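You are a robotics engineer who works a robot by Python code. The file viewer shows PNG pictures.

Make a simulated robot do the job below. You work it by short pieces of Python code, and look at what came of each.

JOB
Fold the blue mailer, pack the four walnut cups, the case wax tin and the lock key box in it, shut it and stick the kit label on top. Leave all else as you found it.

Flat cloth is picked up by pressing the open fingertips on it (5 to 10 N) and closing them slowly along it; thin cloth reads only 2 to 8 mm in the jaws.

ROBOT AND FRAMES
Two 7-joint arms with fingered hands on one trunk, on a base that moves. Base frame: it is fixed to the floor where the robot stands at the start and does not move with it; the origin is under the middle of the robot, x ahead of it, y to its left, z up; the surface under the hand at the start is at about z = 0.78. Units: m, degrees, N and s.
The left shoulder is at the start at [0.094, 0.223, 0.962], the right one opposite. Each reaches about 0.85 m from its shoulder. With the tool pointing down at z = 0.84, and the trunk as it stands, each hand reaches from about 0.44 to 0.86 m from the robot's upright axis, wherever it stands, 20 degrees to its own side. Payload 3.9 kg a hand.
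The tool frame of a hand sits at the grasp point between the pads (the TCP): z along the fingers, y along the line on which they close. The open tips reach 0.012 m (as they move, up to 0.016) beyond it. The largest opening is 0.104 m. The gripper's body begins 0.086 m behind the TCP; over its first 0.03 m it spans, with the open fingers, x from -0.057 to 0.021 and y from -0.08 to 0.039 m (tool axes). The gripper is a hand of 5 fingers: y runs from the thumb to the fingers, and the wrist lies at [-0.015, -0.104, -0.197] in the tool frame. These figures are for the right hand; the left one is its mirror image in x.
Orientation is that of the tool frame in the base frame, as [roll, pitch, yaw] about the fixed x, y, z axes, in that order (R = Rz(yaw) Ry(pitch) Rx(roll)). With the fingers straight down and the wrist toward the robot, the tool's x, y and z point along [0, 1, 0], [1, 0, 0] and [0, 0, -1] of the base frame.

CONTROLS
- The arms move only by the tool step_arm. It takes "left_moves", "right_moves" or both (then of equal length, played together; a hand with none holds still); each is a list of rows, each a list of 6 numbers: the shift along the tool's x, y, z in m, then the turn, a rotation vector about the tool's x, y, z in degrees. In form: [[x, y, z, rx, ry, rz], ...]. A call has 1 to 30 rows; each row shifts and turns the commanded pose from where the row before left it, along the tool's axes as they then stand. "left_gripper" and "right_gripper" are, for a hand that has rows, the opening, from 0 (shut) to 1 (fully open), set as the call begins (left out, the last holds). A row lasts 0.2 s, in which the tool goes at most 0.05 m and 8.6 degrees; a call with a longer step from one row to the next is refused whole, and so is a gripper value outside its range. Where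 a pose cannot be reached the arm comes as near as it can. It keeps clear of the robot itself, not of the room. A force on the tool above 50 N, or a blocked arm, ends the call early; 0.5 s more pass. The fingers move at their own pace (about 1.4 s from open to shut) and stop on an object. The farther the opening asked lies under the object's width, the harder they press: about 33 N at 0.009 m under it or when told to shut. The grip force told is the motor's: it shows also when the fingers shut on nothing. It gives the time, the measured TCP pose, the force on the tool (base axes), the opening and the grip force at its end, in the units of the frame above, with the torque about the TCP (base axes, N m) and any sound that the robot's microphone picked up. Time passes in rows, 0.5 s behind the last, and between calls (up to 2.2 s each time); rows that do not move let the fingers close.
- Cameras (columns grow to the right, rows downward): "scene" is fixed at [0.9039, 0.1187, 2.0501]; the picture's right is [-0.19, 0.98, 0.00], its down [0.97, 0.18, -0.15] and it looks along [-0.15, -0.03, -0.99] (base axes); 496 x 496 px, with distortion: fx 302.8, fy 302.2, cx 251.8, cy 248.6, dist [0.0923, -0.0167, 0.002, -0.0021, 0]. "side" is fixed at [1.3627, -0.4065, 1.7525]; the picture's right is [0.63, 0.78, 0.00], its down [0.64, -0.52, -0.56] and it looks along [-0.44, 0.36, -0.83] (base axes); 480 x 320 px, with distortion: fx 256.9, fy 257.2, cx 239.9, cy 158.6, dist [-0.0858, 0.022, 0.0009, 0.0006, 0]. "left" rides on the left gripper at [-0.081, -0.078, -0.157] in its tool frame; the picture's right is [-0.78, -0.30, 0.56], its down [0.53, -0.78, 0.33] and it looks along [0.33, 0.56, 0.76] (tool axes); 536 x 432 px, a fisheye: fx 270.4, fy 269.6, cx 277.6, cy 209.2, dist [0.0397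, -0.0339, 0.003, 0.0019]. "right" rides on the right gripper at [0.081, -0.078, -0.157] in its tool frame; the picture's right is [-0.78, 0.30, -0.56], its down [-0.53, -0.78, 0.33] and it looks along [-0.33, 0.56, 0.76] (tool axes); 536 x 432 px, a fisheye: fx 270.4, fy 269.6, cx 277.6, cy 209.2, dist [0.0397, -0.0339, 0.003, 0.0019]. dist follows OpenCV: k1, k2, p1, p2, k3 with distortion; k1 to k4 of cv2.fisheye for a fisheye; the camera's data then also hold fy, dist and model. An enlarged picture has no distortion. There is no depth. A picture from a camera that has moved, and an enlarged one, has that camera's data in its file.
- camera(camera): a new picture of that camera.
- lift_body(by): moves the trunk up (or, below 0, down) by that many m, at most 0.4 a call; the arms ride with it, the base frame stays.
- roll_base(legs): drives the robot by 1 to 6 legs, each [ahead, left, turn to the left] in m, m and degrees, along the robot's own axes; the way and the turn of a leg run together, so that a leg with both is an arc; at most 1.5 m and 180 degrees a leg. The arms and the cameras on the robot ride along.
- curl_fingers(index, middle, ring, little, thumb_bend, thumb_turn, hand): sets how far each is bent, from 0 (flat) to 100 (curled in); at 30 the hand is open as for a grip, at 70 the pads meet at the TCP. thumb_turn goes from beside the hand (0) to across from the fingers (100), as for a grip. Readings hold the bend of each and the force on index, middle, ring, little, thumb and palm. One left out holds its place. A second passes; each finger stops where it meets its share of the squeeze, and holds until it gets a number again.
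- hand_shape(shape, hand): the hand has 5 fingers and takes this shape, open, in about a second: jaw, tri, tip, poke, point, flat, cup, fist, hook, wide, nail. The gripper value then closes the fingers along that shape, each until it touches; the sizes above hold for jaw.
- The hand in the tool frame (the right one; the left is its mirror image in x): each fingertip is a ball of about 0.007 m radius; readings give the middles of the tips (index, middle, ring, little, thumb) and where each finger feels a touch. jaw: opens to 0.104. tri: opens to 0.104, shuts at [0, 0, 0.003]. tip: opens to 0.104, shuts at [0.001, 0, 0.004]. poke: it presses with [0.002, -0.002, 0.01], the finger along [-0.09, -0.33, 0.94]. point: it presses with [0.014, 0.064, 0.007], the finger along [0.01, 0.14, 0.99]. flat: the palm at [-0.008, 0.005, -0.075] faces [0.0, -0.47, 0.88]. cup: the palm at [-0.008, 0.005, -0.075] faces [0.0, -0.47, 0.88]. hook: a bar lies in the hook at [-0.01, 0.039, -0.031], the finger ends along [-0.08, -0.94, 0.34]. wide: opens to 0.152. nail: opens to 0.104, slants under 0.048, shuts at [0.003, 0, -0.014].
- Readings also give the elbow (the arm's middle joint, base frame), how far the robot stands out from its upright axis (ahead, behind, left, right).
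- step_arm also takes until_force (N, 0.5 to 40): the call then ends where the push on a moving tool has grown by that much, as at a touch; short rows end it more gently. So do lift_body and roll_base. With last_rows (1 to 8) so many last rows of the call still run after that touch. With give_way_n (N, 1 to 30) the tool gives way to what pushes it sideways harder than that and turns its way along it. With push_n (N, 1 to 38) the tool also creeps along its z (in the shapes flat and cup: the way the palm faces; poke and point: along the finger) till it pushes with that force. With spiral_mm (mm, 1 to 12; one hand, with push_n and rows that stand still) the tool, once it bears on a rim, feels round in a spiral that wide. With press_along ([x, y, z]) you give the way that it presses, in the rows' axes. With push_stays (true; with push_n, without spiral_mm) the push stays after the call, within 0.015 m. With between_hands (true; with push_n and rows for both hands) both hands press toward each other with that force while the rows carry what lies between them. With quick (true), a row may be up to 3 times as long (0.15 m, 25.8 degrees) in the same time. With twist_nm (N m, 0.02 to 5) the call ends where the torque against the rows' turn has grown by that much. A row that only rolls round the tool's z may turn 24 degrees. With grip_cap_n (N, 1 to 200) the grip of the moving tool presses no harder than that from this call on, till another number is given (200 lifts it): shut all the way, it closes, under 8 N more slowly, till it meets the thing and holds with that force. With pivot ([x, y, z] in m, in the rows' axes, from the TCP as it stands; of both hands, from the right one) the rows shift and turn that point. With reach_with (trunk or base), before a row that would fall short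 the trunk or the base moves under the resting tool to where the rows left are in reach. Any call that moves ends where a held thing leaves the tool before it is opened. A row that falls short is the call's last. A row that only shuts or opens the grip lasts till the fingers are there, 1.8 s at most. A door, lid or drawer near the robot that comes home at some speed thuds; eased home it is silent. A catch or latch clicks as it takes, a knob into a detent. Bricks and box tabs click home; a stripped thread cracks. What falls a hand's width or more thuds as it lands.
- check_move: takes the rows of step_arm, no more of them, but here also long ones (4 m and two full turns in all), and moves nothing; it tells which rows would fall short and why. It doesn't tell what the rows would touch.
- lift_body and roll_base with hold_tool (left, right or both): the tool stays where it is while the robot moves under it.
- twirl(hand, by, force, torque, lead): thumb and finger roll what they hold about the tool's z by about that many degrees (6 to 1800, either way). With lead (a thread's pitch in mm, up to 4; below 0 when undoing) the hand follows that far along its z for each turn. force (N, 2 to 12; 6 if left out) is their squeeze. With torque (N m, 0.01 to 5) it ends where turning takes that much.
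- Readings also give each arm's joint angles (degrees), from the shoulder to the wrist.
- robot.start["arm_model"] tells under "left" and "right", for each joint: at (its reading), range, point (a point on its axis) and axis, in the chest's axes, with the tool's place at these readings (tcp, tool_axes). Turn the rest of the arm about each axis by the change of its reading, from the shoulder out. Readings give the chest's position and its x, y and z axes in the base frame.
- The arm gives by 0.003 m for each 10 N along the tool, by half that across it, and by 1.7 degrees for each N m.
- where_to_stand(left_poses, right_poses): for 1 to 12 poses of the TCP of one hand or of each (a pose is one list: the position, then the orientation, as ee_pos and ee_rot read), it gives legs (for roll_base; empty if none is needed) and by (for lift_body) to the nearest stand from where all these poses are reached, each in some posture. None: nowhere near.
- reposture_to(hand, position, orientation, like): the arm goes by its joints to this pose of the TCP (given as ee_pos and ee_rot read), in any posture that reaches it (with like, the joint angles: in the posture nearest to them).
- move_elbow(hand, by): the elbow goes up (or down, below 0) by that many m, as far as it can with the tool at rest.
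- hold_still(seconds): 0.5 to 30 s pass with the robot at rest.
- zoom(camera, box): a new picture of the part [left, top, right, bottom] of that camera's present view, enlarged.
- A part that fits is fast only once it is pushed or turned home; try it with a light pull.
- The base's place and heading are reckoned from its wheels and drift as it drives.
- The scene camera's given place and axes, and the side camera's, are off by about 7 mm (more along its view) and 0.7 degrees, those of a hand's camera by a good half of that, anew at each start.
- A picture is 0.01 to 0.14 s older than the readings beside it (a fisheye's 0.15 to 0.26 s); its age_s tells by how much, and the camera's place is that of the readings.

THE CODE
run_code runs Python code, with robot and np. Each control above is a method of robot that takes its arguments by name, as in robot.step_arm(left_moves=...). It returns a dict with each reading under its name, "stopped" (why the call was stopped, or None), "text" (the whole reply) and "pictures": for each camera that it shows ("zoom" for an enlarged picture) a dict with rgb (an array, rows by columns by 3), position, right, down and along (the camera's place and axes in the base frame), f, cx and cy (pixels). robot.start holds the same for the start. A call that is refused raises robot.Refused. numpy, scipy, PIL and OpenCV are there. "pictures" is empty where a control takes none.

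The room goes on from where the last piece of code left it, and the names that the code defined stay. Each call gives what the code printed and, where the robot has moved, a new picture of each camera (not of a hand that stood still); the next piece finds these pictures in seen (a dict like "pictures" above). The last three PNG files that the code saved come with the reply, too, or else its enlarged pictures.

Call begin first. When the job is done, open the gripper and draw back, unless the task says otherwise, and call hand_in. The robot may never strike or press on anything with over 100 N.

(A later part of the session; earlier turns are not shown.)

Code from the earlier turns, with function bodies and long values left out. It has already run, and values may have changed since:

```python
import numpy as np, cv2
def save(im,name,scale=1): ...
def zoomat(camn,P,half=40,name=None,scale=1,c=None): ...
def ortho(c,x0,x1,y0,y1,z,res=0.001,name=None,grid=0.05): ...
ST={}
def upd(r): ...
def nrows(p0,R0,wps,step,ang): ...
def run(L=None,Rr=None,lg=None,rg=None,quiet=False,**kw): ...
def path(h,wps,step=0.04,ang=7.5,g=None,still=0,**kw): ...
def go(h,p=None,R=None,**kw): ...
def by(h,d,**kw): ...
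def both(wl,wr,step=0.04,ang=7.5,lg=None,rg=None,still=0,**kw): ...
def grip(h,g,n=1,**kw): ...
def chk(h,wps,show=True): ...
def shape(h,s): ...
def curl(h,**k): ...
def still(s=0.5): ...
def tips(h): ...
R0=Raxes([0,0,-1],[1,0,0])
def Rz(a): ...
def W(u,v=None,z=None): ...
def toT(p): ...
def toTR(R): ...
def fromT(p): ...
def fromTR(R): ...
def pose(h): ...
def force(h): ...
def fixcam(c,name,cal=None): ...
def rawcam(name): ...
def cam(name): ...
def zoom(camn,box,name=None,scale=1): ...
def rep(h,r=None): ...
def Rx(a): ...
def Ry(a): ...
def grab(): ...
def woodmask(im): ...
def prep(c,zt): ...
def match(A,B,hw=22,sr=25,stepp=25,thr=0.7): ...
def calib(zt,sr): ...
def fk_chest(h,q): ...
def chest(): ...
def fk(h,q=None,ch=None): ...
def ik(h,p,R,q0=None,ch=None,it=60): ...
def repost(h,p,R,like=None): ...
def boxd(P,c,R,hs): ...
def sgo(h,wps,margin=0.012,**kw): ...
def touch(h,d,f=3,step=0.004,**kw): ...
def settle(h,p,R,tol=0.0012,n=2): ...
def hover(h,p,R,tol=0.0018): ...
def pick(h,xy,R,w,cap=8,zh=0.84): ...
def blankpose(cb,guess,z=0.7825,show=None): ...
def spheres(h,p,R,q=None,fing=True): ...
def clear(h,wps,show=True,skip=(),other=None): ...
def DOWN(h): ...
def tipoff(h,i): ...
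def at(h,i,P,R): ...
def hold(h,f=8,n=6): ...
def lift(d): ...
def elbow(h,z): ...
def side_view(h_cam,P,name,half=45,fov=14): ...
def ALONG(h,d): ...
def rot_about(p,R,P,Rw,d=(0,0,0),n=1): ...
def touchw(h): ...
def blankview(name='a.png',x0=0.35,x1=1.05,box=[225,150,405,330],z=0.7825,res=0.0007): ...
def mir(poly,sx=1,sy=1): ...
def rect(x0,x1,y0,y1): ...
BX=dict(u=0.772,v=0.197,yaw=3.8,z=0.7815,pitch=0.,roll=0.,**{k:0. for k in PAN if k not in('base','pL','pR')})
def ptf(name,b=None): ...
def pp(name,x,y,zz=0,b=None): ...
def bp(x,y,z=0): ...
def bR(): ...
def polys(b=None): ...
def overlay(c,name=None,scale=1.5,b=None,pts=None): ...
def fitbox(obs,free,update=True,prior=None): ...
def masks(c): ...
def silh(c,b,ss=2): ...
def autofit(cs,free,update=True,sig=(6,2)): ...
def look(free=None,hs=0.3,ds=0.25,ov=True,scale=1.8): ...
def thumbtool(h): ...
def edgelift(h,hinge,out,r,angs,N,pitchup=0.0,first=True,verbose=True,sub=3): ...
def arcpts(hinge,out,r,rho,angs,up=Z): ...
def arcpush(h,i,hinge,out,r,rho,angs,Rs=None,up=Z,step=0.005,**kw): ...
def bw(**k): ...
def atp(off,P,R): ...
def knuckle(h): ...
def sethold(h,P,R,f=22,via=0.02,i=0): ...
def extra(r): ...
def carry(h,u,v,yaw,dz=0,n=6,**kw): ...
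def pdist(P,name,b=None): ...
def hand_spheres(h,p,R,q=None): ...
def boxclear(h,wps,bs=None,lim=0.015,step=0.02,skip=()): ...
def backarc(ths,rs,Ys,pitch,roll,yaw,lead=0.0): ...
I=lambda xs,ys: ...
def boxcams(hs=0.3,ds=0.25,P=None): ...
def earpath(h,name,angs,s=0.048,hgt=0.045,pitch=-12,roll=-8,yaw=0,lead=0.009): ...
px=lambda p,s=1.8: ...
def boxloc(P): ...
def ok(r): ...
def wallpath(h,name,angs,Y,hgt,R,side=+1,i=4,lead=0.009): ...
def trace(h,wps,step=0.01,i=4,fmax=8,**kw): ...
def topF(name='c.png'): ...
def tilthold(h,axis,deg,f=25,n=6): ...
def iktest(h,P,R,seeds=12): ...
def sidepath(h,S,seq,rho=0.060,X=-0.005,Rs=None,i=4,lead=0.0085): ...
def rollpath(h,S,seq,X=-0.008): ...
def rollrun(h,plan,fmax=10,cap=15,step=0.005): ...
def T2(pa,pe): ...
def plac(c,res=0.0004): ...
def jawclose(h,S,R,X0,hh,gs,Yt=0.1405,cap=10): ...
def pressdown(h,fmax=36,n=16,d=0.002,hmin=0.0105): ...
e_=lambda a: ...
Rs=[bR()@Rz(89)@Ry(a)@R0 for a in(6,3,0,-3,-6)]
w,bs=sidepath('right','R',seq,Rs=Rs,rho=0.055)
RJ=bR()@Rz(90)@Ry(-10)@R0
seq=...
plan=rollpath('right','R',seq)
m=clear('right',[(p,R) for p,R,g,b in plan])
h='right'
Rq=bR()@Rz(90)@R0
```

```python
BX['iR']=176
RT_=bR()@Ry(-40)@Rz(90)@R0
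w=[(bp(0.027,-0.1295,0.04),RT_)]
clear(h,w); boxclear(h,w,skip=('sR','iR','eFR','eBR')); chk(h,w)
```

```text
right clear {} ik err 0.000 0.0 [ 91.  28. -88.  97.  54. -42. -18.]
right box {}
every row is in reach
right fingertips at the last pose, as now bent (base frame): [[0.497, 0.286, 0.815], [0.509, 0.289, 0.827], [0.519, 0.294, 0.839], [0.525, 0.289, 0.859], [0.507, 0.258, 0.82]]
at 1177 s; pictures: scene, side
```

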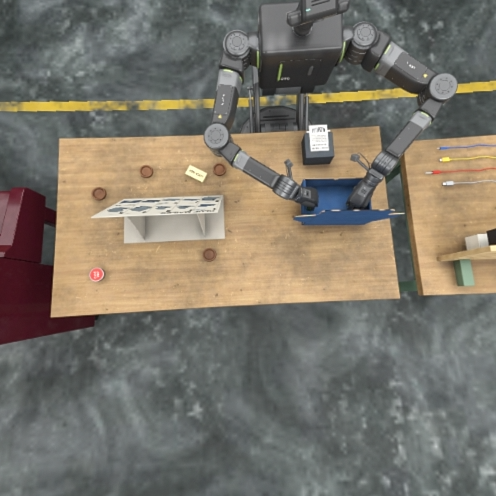

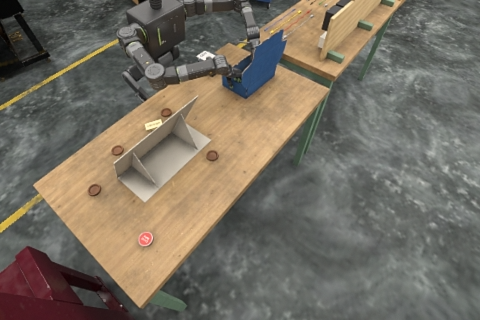

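```python
r=path(h,w,step=0.005,ang=3,still=1); print(boxloc(tips(h)), (force(h)@bR()).round(1))
assert not r['stopped'] and np.linalg.norm(force(h))<12
grip(h,0.08,n=3,grip_cap_n=10)
r=pressdown(h,fmax=34,n=24,d=0.0025)
rep('left')
```

```text
R p=[0.5508 0.152  0.8229] z=[ 0.64 -0.03 -0.76] y=[0.05 1.   0.  ] F=[-0.2  1.2  0. ] w=0.0124 g=0.9 ff=[1.7, 0.0, 0.1, 0.0, 0.5, 0.1] q=[ 91  28 -88  98  54 -42 -18]
[[ 0.024  -0.1135  0.035 ]
 [ 0.0354 -0.1139  0.0462]
 [ 0.0472 -0.1122  0.0582]
 [ 0.0509 -0.1179  0.0779]
 [ 0.0279 -0.1423  0.039 ]] [-0.3  1.2  0. ]
R p=[0.5517 0.1504 0.8214] z=[ 0.64 -0.03 -0.76] y=[0.05 1.   0.  ] F=[-0.1 -3.5  0.2] w=0.0106 g=7.9 ff=[2.3, 0.9, 0.1, 1.4, 7.2, 0.0] q=[ 91  28 -88  98  54 -42 -18]
[-1.  -2.2  1.7] [1.9, 0.5, 0.1, 1.6, 6.0, 0.1] w 0.0101 [ 0.0243 -0.1207  0.0334] [ 0.0279 -0.1397  0.038 ]
[-1.5 -1.5  3.1] [1.2, 0.4, 0.0, 0.4, 4.3, 0.0] w 0.0102 [ 0.0244 -0.1176  0.0324] [ 0.0306 -0.1424  0.0377]
[ 0.7 -1.7  2.8] [1.8, 0.5, 0.0, 1.2, 5.0, 0.2] w 0.0084 [ 0.0247 -0.1199  0.0291] [ 0.0289 -0.1411  0.0336]
[ 0.6 -0.9  2.8] [1.0, 0.2, 0.0, 1.1, 3.9, 0.0] w 0.0091 [ 0.0246 -0.119   0.0255] [ 0.0288 -0.1402  0.03  ]
[ 0.5 -0.2  2.6] [0.7, 0.0, 0.4, 0.6, 2.2, 0.0] w 0.0092 [ 0.0249 -0.1178  0.022 ] [ 0.0299 -0.1412  0.0273]
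[ 0.  -1.1  3.1] [0.6, 0.1, 0.1, 1.1, 2.9, 0.0] w 0.0074 [ 0.0236 -0.1176  0.0206] [ 0.027  -0.1414  0.0246]
[-0.  -0.8  4.3] [0.7, 0.1, 0.0, 0.8, 2.8, 1.2] w 0.0091 [ 0.0242 -0.1173  0.0185] [ 0.0289 -0.1406  0.0238]
[ 0.5 -0.3  6.2] [0.7, 0.1, 0.0, 0.7, 2.2, 4.0] w 0.0079 [ 0.024  -0.1166  0.0166] [ 0.029  -0.1404  0.0217]
[ 0.6 -0.8  9.1] [0.6, 0.1, 0.1, 0.8, 4.9, 8.1] w 0.0087 [ 0.0222 -0.1194  0.0154] [ 0.0275 -0.1416  0.0209]
[ 0.6 -1.6 10.9] [1.1, 0.1, 0.3, 0.2, 4.1, 8.3] w 0.0065 [ 0.0225 -0.1176  0.0152] [ 0.0279 -0.1398  0.0206]
[-0.4 -1.1 15.3] [0.8, 0.0, 0.1, 0.1, 4.1, 10.8] w 0.0061 [ 0.0216 -0.1175  0.0137] [ 0.0272 -0.141   0.0185]
[ 0.3 -0.2 16.6] [0.1, 0.0, 0.0, 0.0, 2.5, 15.6] w 0.0090 [ 0.0218 -0.1173  0.0129] [ 0.0278 -0.1413  0.0188]
[ 1.3  0.5 20.4] [0.0, 0.0, 0.0, 0.0, 2.8, 18.3] w 0.0090 [ 0.0215 -0.117   0.0124] [ 0.0276 -0.1411  0.0183]
   STOPPED: stopped in row 2 (right hand): the held thing left the tool; the commanded pose is now the measured one
[-0.5 -1.   4.8] [0.0, 0.0, 0.0, 0.1, 2.9, 4.4] w 0.0093 [ 0.0222 -0.115   0.0132] [ 0.0266 -0.1408  0.0177]
L p=[0.5343 0.3447 0.7917] z=[ 0.07 -0.04 -1.  ] y=[ 0.82 -0.57  0.08] F=[-2.9  2.5 23.7] w=0.0001 g=0.1 ff=[23.5, 0.0, 0.0, 0.0, 0.1, 0.0] q=[ 96  56 -94  98  78 -42  12]
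at 1197 s; pictures: scene, right, side
```

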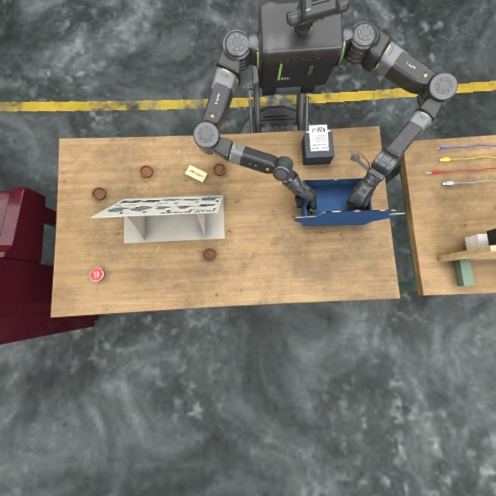

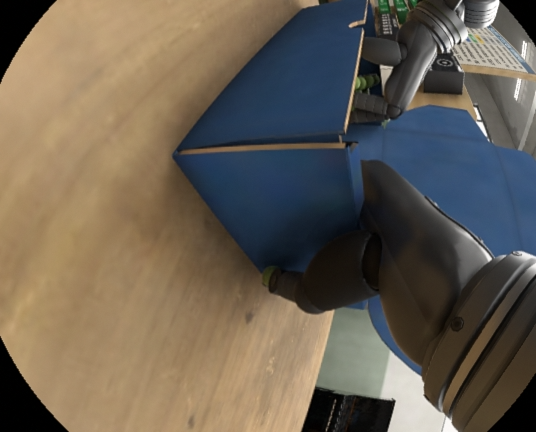

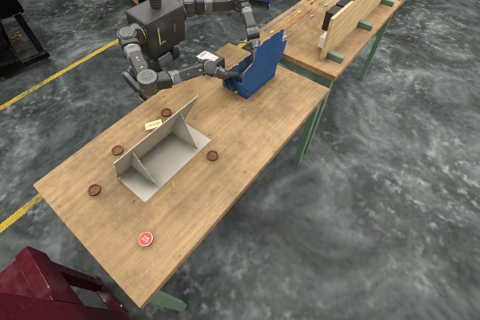

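```python
c=cam('left'); save(c,'a.png',1.5)
z=zoomat('left',bp(0,-0.125,0.03),70,'b.png',1.5,c=c)
overlay(z,'c.png',1.5,b=bw(iR=180))
print(ST['right_bend'],boxloc(tips(h)))
```

```text
[67.0, 67.0, 67.0, 67.0, 66.0, 100.0] [[ 0.0222 -0.115   0.0132]
 [ 0.0356 -0.1157  0.0235]
 [ 0.0465 -0.1155  0.0364]
 [ 0.051  -0.1132  0.0556]
 [ 0.0266 -0.1408  0.0177]]
at 1197 s; pictures: a.png, b.png, c.png
```

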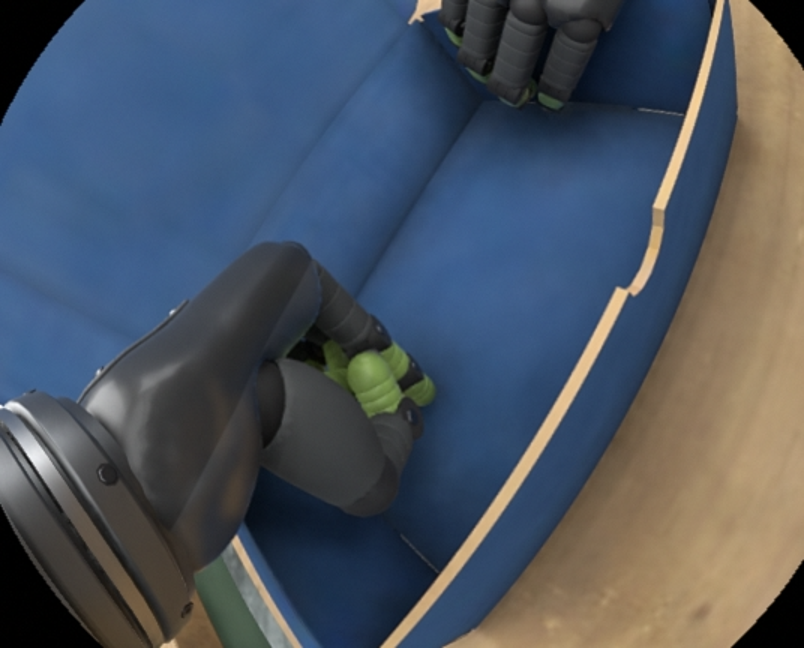

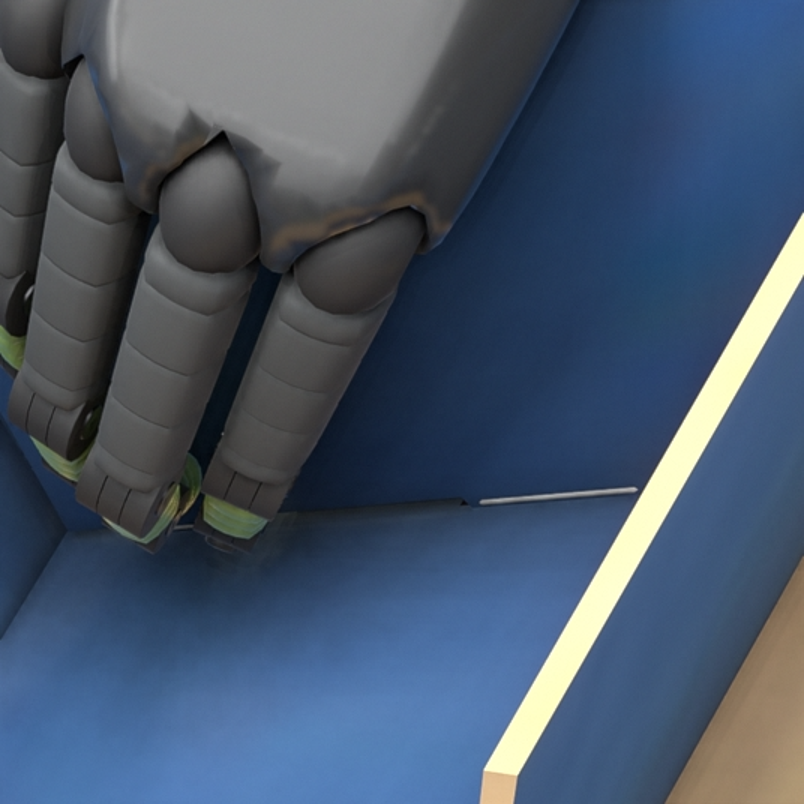

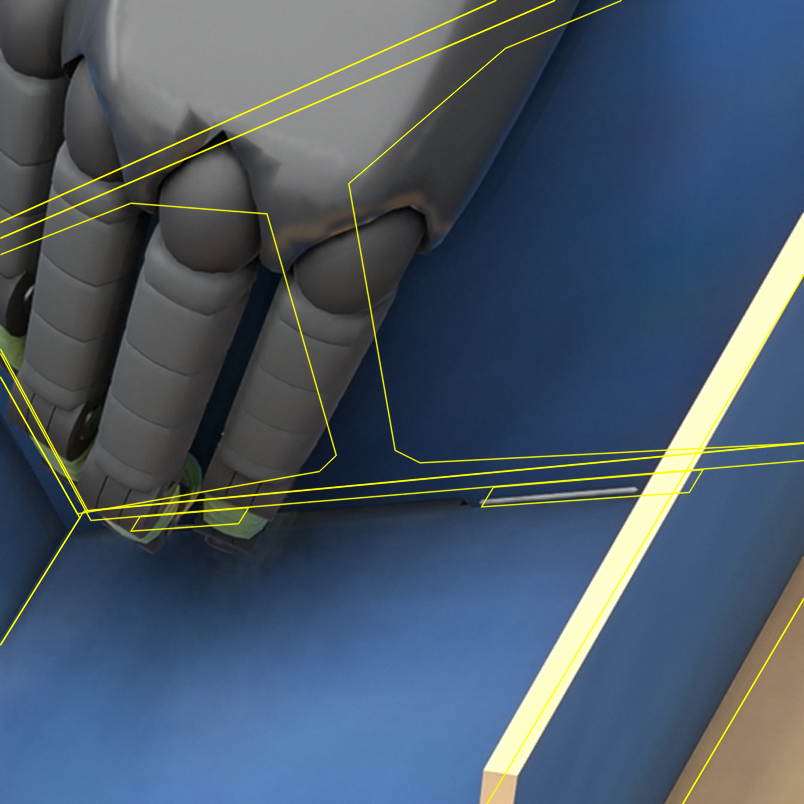

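```python
grip(h,0.06,n=3,grip_cap_n=10)
r=pressdown(h,fmax=30,n=10,d=0.002,hmin=0.0095)
```

```text
R p=[0.5503 0.153  0.8015] z=[ 0.62 -0.04 -0.79] y=[ 0.07  1.   -0.  ] F=[ 0.6 -1.7  5.4] w=0.0079 g=6.7 ff=[2.3, 0.5, 1.4, 0.6, 8.3, 5.5] q=[ 89  27 -88  96  54 -42 -18]
[-1.9 -1.2  6.8] [0.4, 0.0, 0.4, 0.4, 4.3, 5.2] w 0.0066 [ 0.0235 -0.117   0.0136] [ 0.027  -0.1402  0.0171]
[ 0.3  0.  10.2] [1.5, 0.3, 1.2, 0.7, 6.8, 9.3] w 0.0073 [ 0.0215 -0.1189  0.0137] [ 0.0264 -0.1409  0.0166]
[-0.7 -1.6 11.8] [2.4, 0.4, 1.4, 0.7, 10.4, 10.3] w 0.0079 [ 0.0214 -0.1197  0.0129] [ 0.0272 -0.14    0.0177]
[-0.4 -0.5 14.2] [0.8, 0.1, 0.8, 0.2, 5.3, 11.6] w 0.0075 [ 0.0206 -0.118   0.0114] [ 0.0257 -0.1397  0.0156]
[ 0.2 -1.3 18. ] [1.8, 0.1, 1.3, 0.2, 8.0, 14.3] w 0.0079 [ 0.0205 -0.1175  0.0102] [ 0.0255 -0.1397  0.0151]
[ 0.6 -1.6 21.7] [0.8, 0.0, 0.9, 0.1, 7.4, 17.2] w 0.0086 [ 0.0233 -0.1183  0.0104] [ 0.0284 -0.141   0.0164]
[ 1.  -2.1 23.1] [1.0, 0.0, 0.9, 0.0, 8.2, 18.6] w 0.0078 [ 0.023  -0.1181  0.01  ] [ 0.0281 -0.1409  0.016 ]
[ 1.4 -3.1 26.4] [1.6, 0.0, 1.2, 0.0, 9.7, 20.9] w 0.0077 [ 0.0197 -0.1207  0.0094] [ 0.0247 -0.1411  0.015 ]
at 1207 s; pictures: scene, right, side
```

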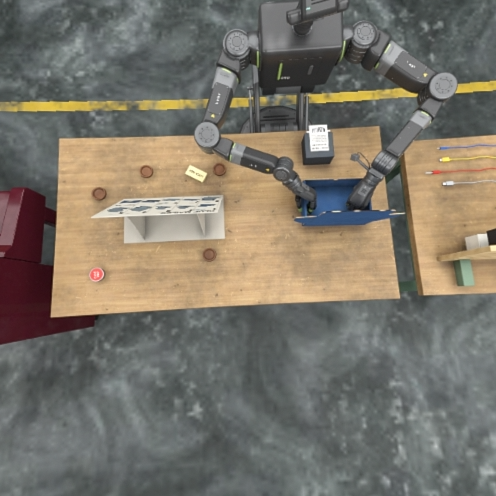

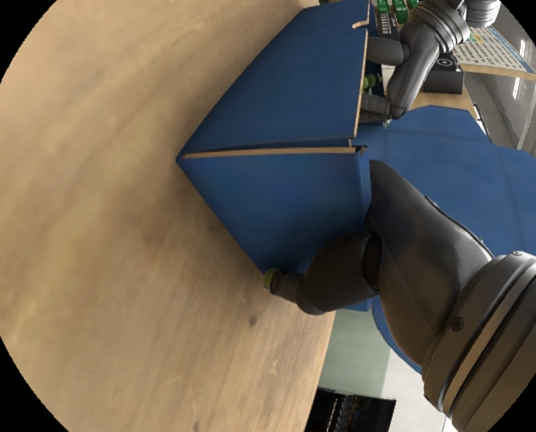

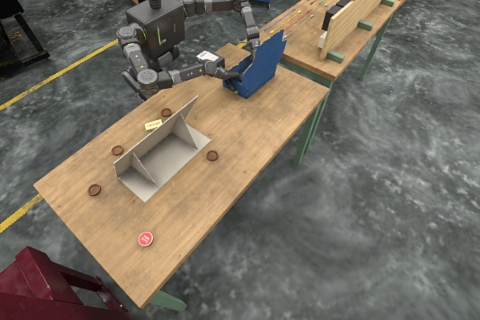

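```python
c=cam('left')
z1=zoomat('left',bp(-0.035,-0.125,0.003),35,'a.png',1.3,c=c)
z2=zoomat('left',bp(-0.035,0.125,0.003),60,'b.png',1.3,c=c)
c=cam('right'); z3=zoomat('right',bp(-0.06,-0.135,0.04),140,'c.png',1.5,c=c)
```

```text
at 1207 s; pictures: a.png, b.png, c.png
```

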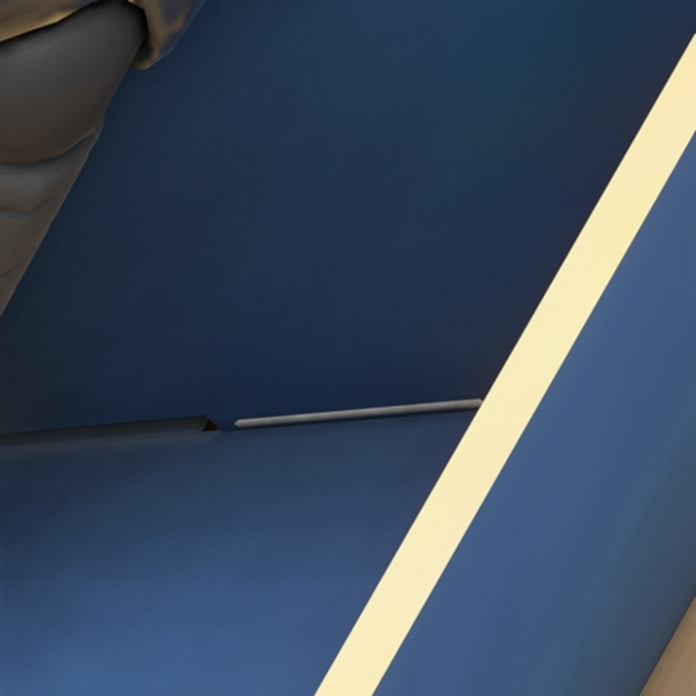

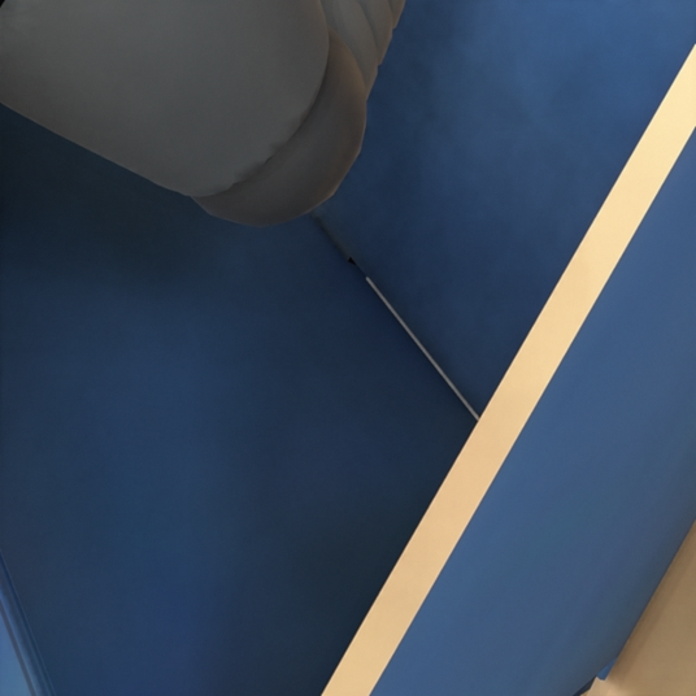

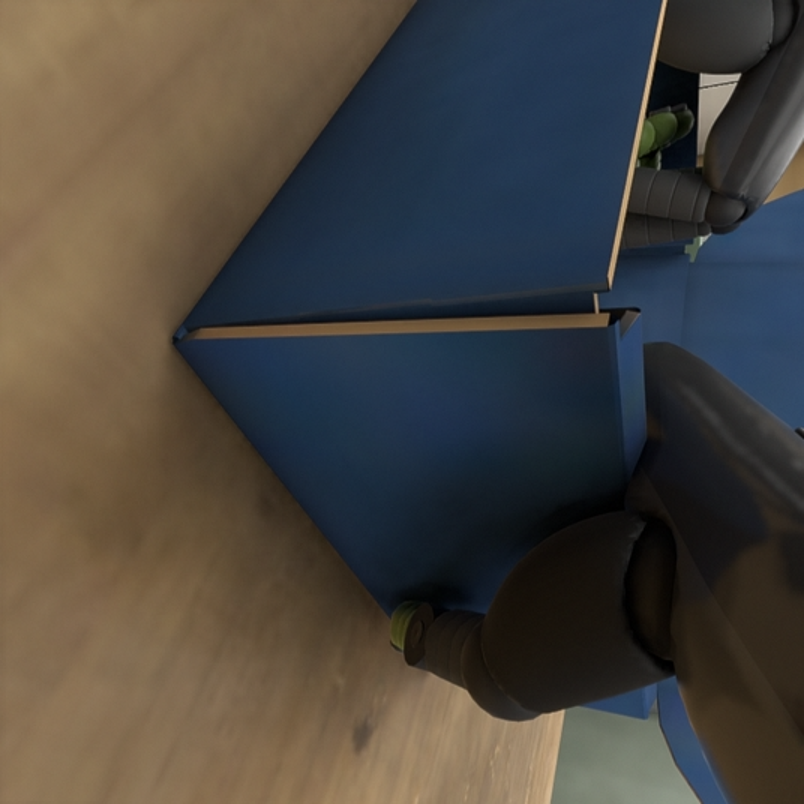

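```python
print(boxloc(pose(h)[0]))
r=go(h,bp(0.024,-0.131,0.026),RT_,step=0.002,still=2); print(boxloc(tips(h)))
r=grip(h,0.0,n=5,grip_cap_n=20); print(boxloc(tips(h)),force(h)@bR())
c=cam('left'); z1=zoomat('left',bp(-0.035,-0.125,0.003),35,'a.png',1.3,c=c)
```

```text
[ 0.0226 -0.126   0.0158]
R p=[0.5501 0.152  0.8021] z=[ 0.63 -0.05 -0.77] y=[ 0.06  1.   -0.01] F=[ 3.9  9.1 13.8] w=0.0065 g=2.3 ff=[1.2, 0.1, 1.7, 0.5, 4.1, 19.5] q=[ 89  27 -88  97  52 -42 -18]
[[ 0.0228 -0.12    0.0123]
 [ 0.0358 -0.1185  0.0257]
 [ 0.0465 -0.1192  0.0371]
 [ 0.0503 -0.121   0.0564]
 [ 0.0276 -0.1414  0.0181]]
R p=[0.5503 0.1515 0.8021] z=[ 0.64 -0.05 -0.77] y=[ 0.07  1.   -0.01] F=[ 4.4  7.6 13.6] w=0.0050 g=19.9 ff=[8.3, 2.9, 2.8, 1.7, 18.6, 20.0] q=[ 89  27 -88  97  51 -43 -18]
[[ 0.0224 -0.122   0.0144]
 [ 0.0359 -0.1217  0.025 ]
 [ 0.0465 -0.121   0.0374]
 [ 0.0501 -0.12    0.0571]
 [ 0.0276 -0.1408  0.0183]] [ 3.9161  7.8406 13.6   ]
at 1210 s; pictures: scene, right, side, a.png
```

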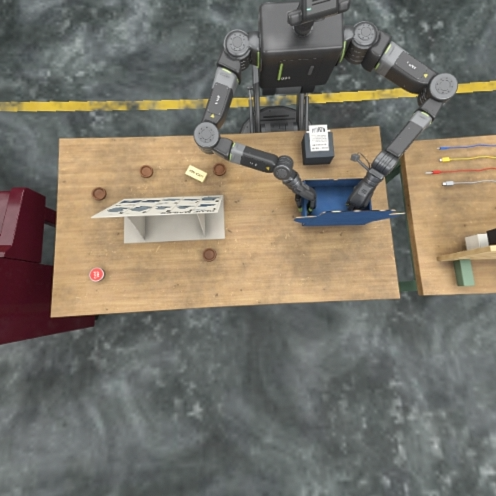

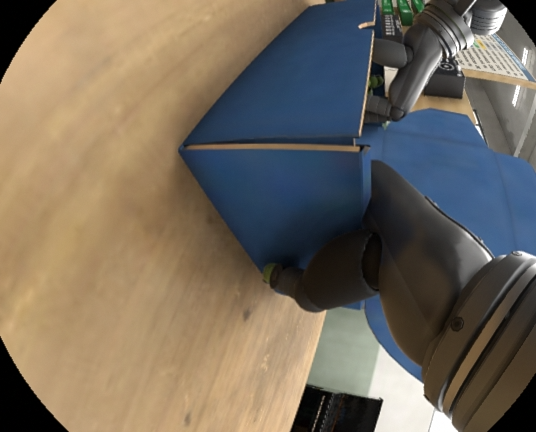

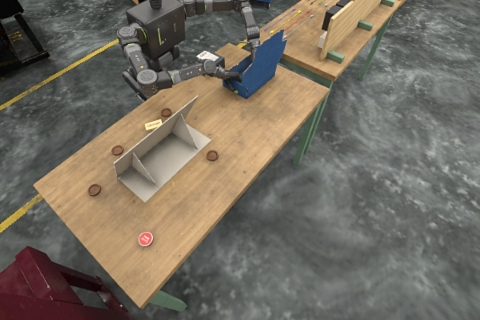

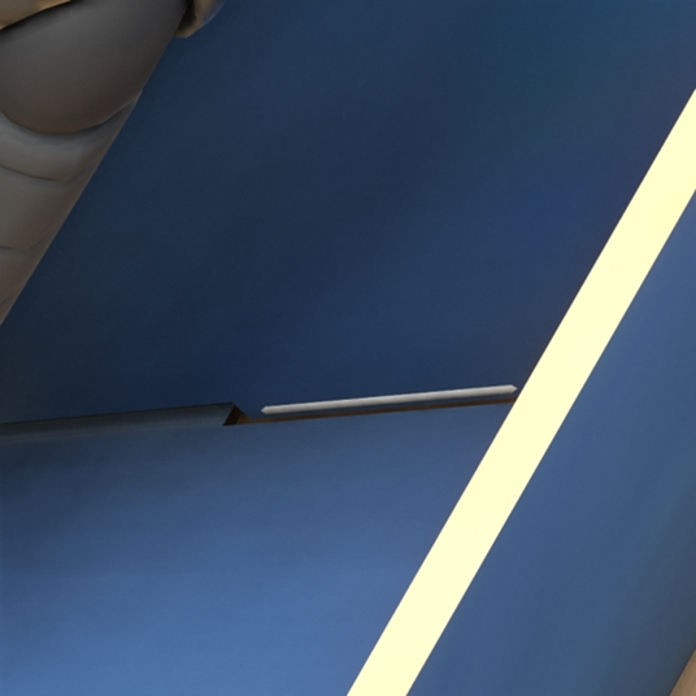

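```python
r=pressdown(h,fmax=33,n=10,d=0.002,hmin=0.009)
c=cam('left'); z1=zoomat('left',bp(-0.035,-0.125,0.003),35,'a.png',1.3,c=c)
```

```text
[ 2.4  6.5 17.1] [7.9, 2.7, 2.7, 1.2, 19.4, 21.9] w 0.0053 [ 0.0225 -0.1218  0.0142] [ 0.0276 -0.1406  0.0181]
[ 2.9  4.7 19. ] [7.9, 2.6, 2.8, 1.1, 19.7, 22.4] w 0.0053 [ 0.0225 -0.1218  0.0141] [ 0.0276 -0.1406  0.018 ]
[ 4.2  4.7 22.8] [7.7, 2.6, 2.7, 1.1, 20.3, 23.8] w 0.0053 [ 0.0225 -0.1217  0.0139] [ 0.0271 -0.141   0.0174]
[ 2.8  7.  26.6] [8.0, 2.7, 2.8, 1.0, 20.4, 25.7] w 0.0053 [ 0.0227 -0.121   0.0137] [ 0.0273 -0.1403  0.0172]
[ 1.7  3.5 28.3] [7.7, 2.5, 2.9, 1.2, 21.7, 26.4] w 0.0054 [ 0.0227 -0.1209  0.0132] [ 0.0273 -0.1402  0.0167]
   >> heard: click, click
[ 2.4  3.1 33.7] [7.5, 2.4, 2.8, 1.0, 22.6, 28.3] w 0.0054 [ 0.023  -0.121   0.0116] [ 0.0289 -0.1399  0.0162]
at 1214 s; pictures: scene, side, a.png
```

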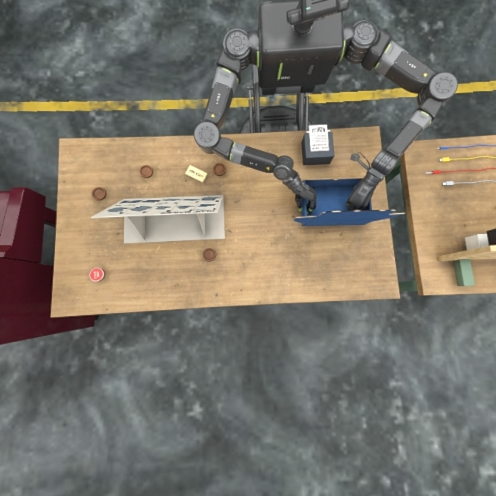

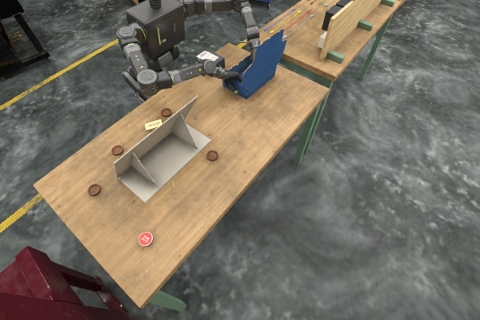

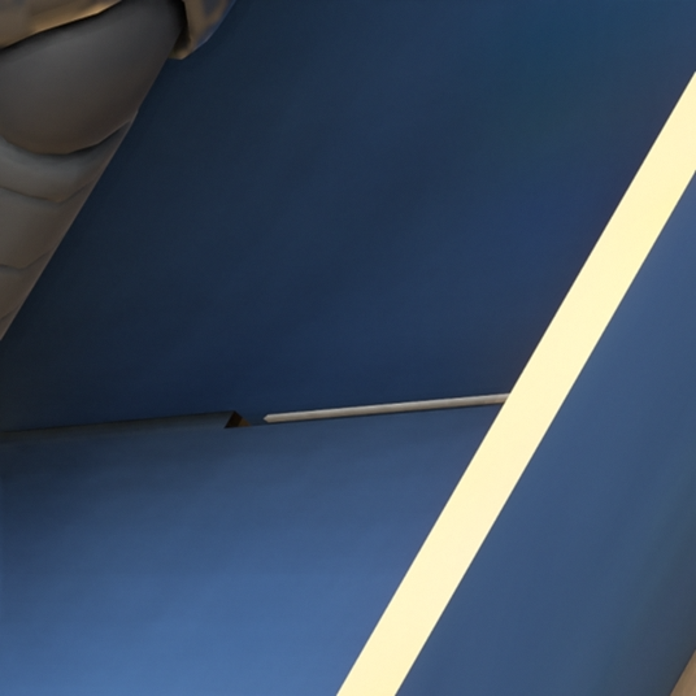

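```python
still(8)
r=grip(h,0.35,n=5)
r=by(h,[0,0,0.016],step=0.002,still=1)
c=cam('left'); z1=zoomat('left',bp(-0.035,-0.125,0.003),35,'a.png',1.3,c=c)
BX['iR']=180
```

```text
>> right hand out of reach, approached as far as the arm can: row 1 (row 1: the arm can't take that pose from this posture; short by 0.0 m and 3.0 degrees)
R p=[0.551  0.1528 0.8008] z=[ 0.62 -0.06 -0.78] y=[ 0.07  1.   -0.02] F=[-0.2  1.4  2.9] w=0.0379 g=0.1 ff=[0.0, 0.1, 0.1, 0.1, 0.1, 2.9] q=[ 89  26 -88  96  52 -44 -18]
R p=[0.5511 0.1521 0.8005] z=[ 0.62 -0.07 -0.78] y=[ 0.08  1.   -0.03] F=[-1.8  4.2  4.5] w=0.0345 g=0.0 ff=[0.1, 0.0, 0.0, 0.0, 0.0, 6.0] q=[ 89  26 -88  96  52 -44 -18]
at 1227 s; pictures: scene, right, side, a.png
```

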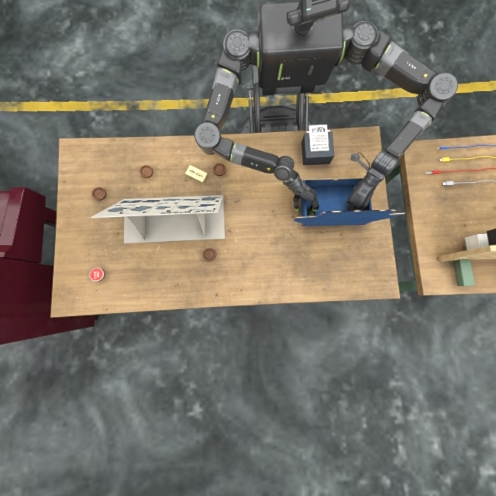

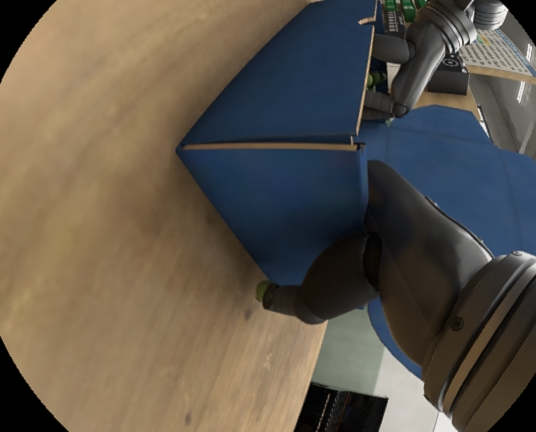

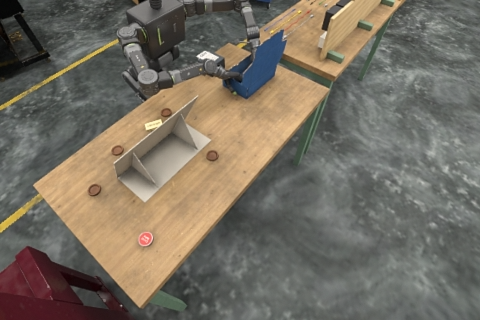

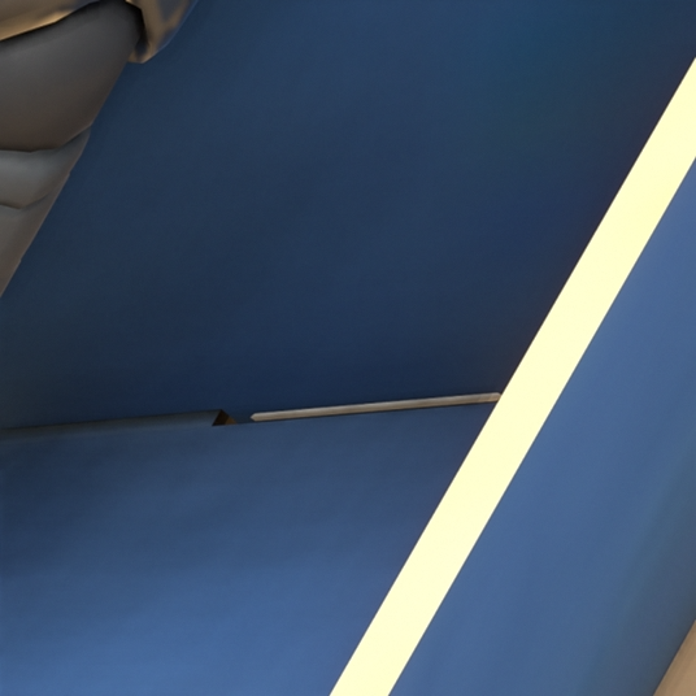

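```python
r=by(h,[0,0,0.02],step=0.004,still=1); print(boxloc(tips(h)))
r=by(h,[0,0,0.02],step=0.006,still=1); print(boxloc(tips(h)))
```

```text
R p=[0.5531 0.1488 0.8184] z=[ 0.63 -0.06 -0.78] y=[ 0.07  1.   -0.02] F=[ 0.3 -0.3  0.7] w=0.0344 g=0.0 ff=[0.0, 0.0, 0.1, 0.0, 0.0, 0.1] q=[ 90  27 -87  96  55 -45 -19]
[[ 0.0262 -0.1058  0.03  ]
 [ 0.0395 -0.1054  0.0397]
 [ 0.0508 -0.1047  0.0532]
 [ 0.053  -0.1036  0.072 ]
 [ 0.0296 -0.1574  0.0351]]
R p=[0.5533 0.1489 0.838 ] z=[ 0.63 -0.06 -0.78] y=[ 0.07  1.   -0.02] F=[ 1.  -0.1  0. ] w=0.0344 g=0.0 ff=[0.0, 0.0, 0.1, 0.1, 0.0, 0.0] q=[ 92  27 -86  97  57 -46 -20]
[[ 0.0264 -0.1057  0.0496]
 [ 0.0398 -0.1052  0.0593]
 [ 0.0511 -0.1046  0.0728]
 [ 0.0533 -0.1035  0.0916]
 [ 0.0298 -0.1572  0.0547]]
at 1230 s; pictures: scene, right, side
```

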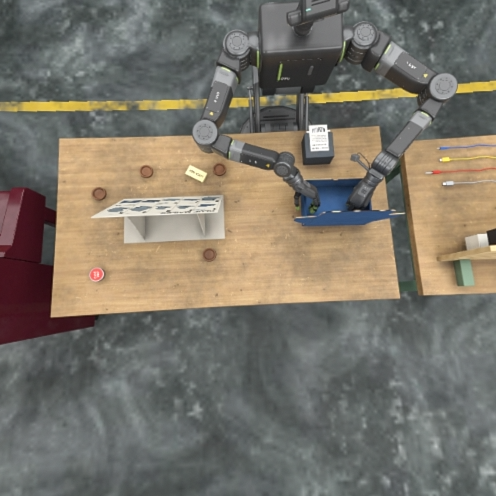

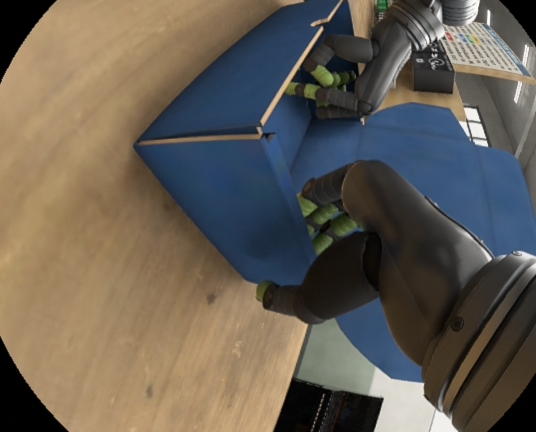

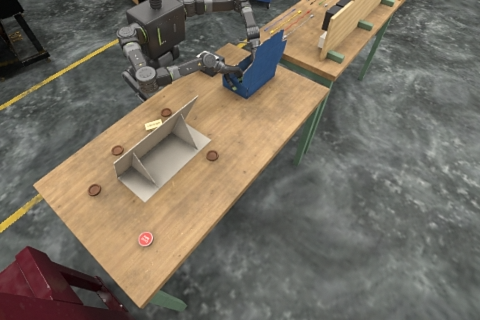

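```python
p,R=pose('right')
w=[(p+bR()@[-0.015,0,0.06],R),(bp(-0.02,-0.22,0.16),bR()@Ry(-15)@Rz(60)@R0)]
clear('right',w); boxclear('right',w,skip=('sR','iR','eFR','eBR'))
sgo('right',w,step=0.02,still=1)
c=cam('left'); z1=zoomat('left',bp(0,-0.125,0.02),80,'c.png',1.3,c=c)
h='left'
by(h,[0,0,0.012],step=0.002,quiet=True); by(h,[0,0,0.02],step=0.01); print(tips(h)[0])
```

```text
right clear {} ik err 0.000 0.0 [100.  41. -74. 106.  76. -63.   7.]
right box {}
right clear {} ik err 0.000 0.0 [100.  41. -74. 106.  76. -63.   7.]
R p=[0.4985 0.0622 0.9426] z=[ 0.25 -0.01 -0.97] y=[0.53 0.84 0.13] F=[-0.6 -0.1 -0.7] w=0.0344 g=0.0 ff=[0.0, 0.1, 0.0, 0.0, 0.0, 0.0] q=[100  41 -74 107  76 -63   7]
L p=[0.5351 0.3457 0.8088] z=[ 0.05 -0.03 -1.  ] y=[ 0.82 -0.57  0.06] F=[0.4 0.4 0.2] w=0.0001 g=0.0 ff=[0.0, 0.0, 0.0, 0.1, 0.0, 0.0] q=[ 98  56 -92  99  80 -45  12]
[0.5353 0.3427 0.805 ]
at 1235 s; pictures: scene, right, left, side, c.png
```

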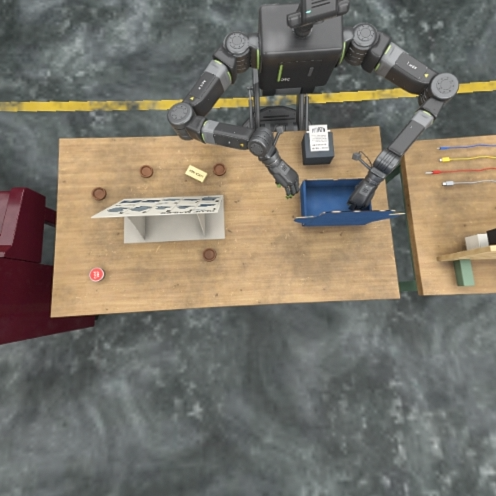

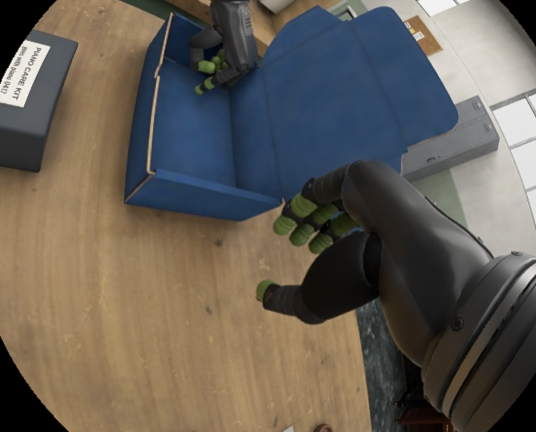

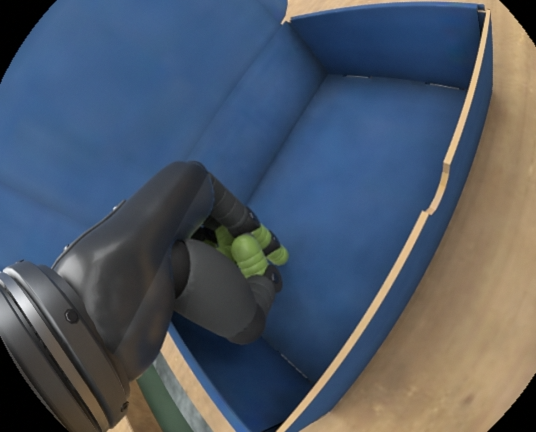

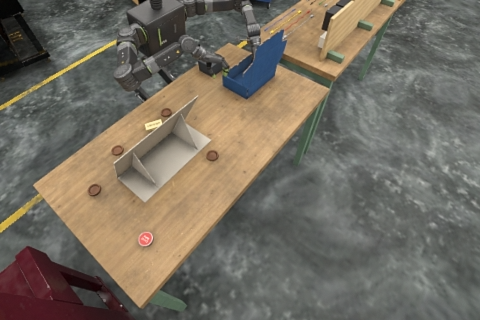

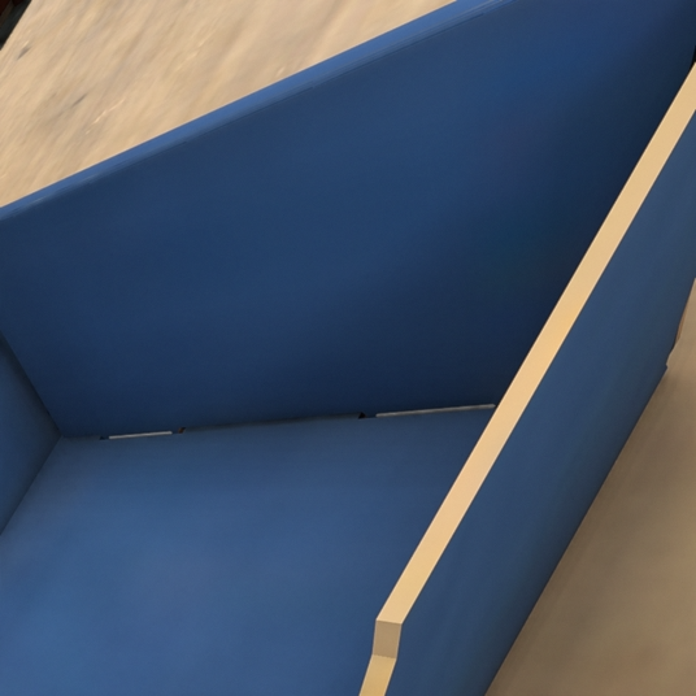

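```python
p,R=pose('left')
w=[(p+[0,0,0.10],R),(p+[-0.06,0.04,0.17],R)]
boxclear('left',w); sgo('left',w,step=0.025,still=1)
cs=look(['u','v','yaw','F','B','lid','tuck','dL','dR'])
c=cam('scene')
z=zoom('scene',[60,120,260,320]); ortho(z,0.2,0.9,-0.85,-0.1,0.795,res=0.001,name='c.png')
```

```text
left box {}
left clear {} ik err 0.000 0.0 [115.  65. -84. 106.  96. -67.   8.]
L p=[0.4734 0.3859 0.9794] z=[ 0.05 -0.03 -1.  ] y=[ 0.82 -0.57  0.06] F=[0.1 0.4 0.5] w=0.0001 g=0.1 ff=[0.1, 0.0, 0.0, 0.0, 0.0, 0.1] q=[115  65 -83 106  96 -67   8]
{'u': 0.5354, 'v': 0.2809, 'yaw': -2.4, 'F': 89.5, 'B': 88.0, 'lid': -3.8, 'tuck': -1.3, 'dL': 2.7, 'dR': -2.9}
at 1238 s; pictures: scene, left, side, a.png, b.png, c.png
```

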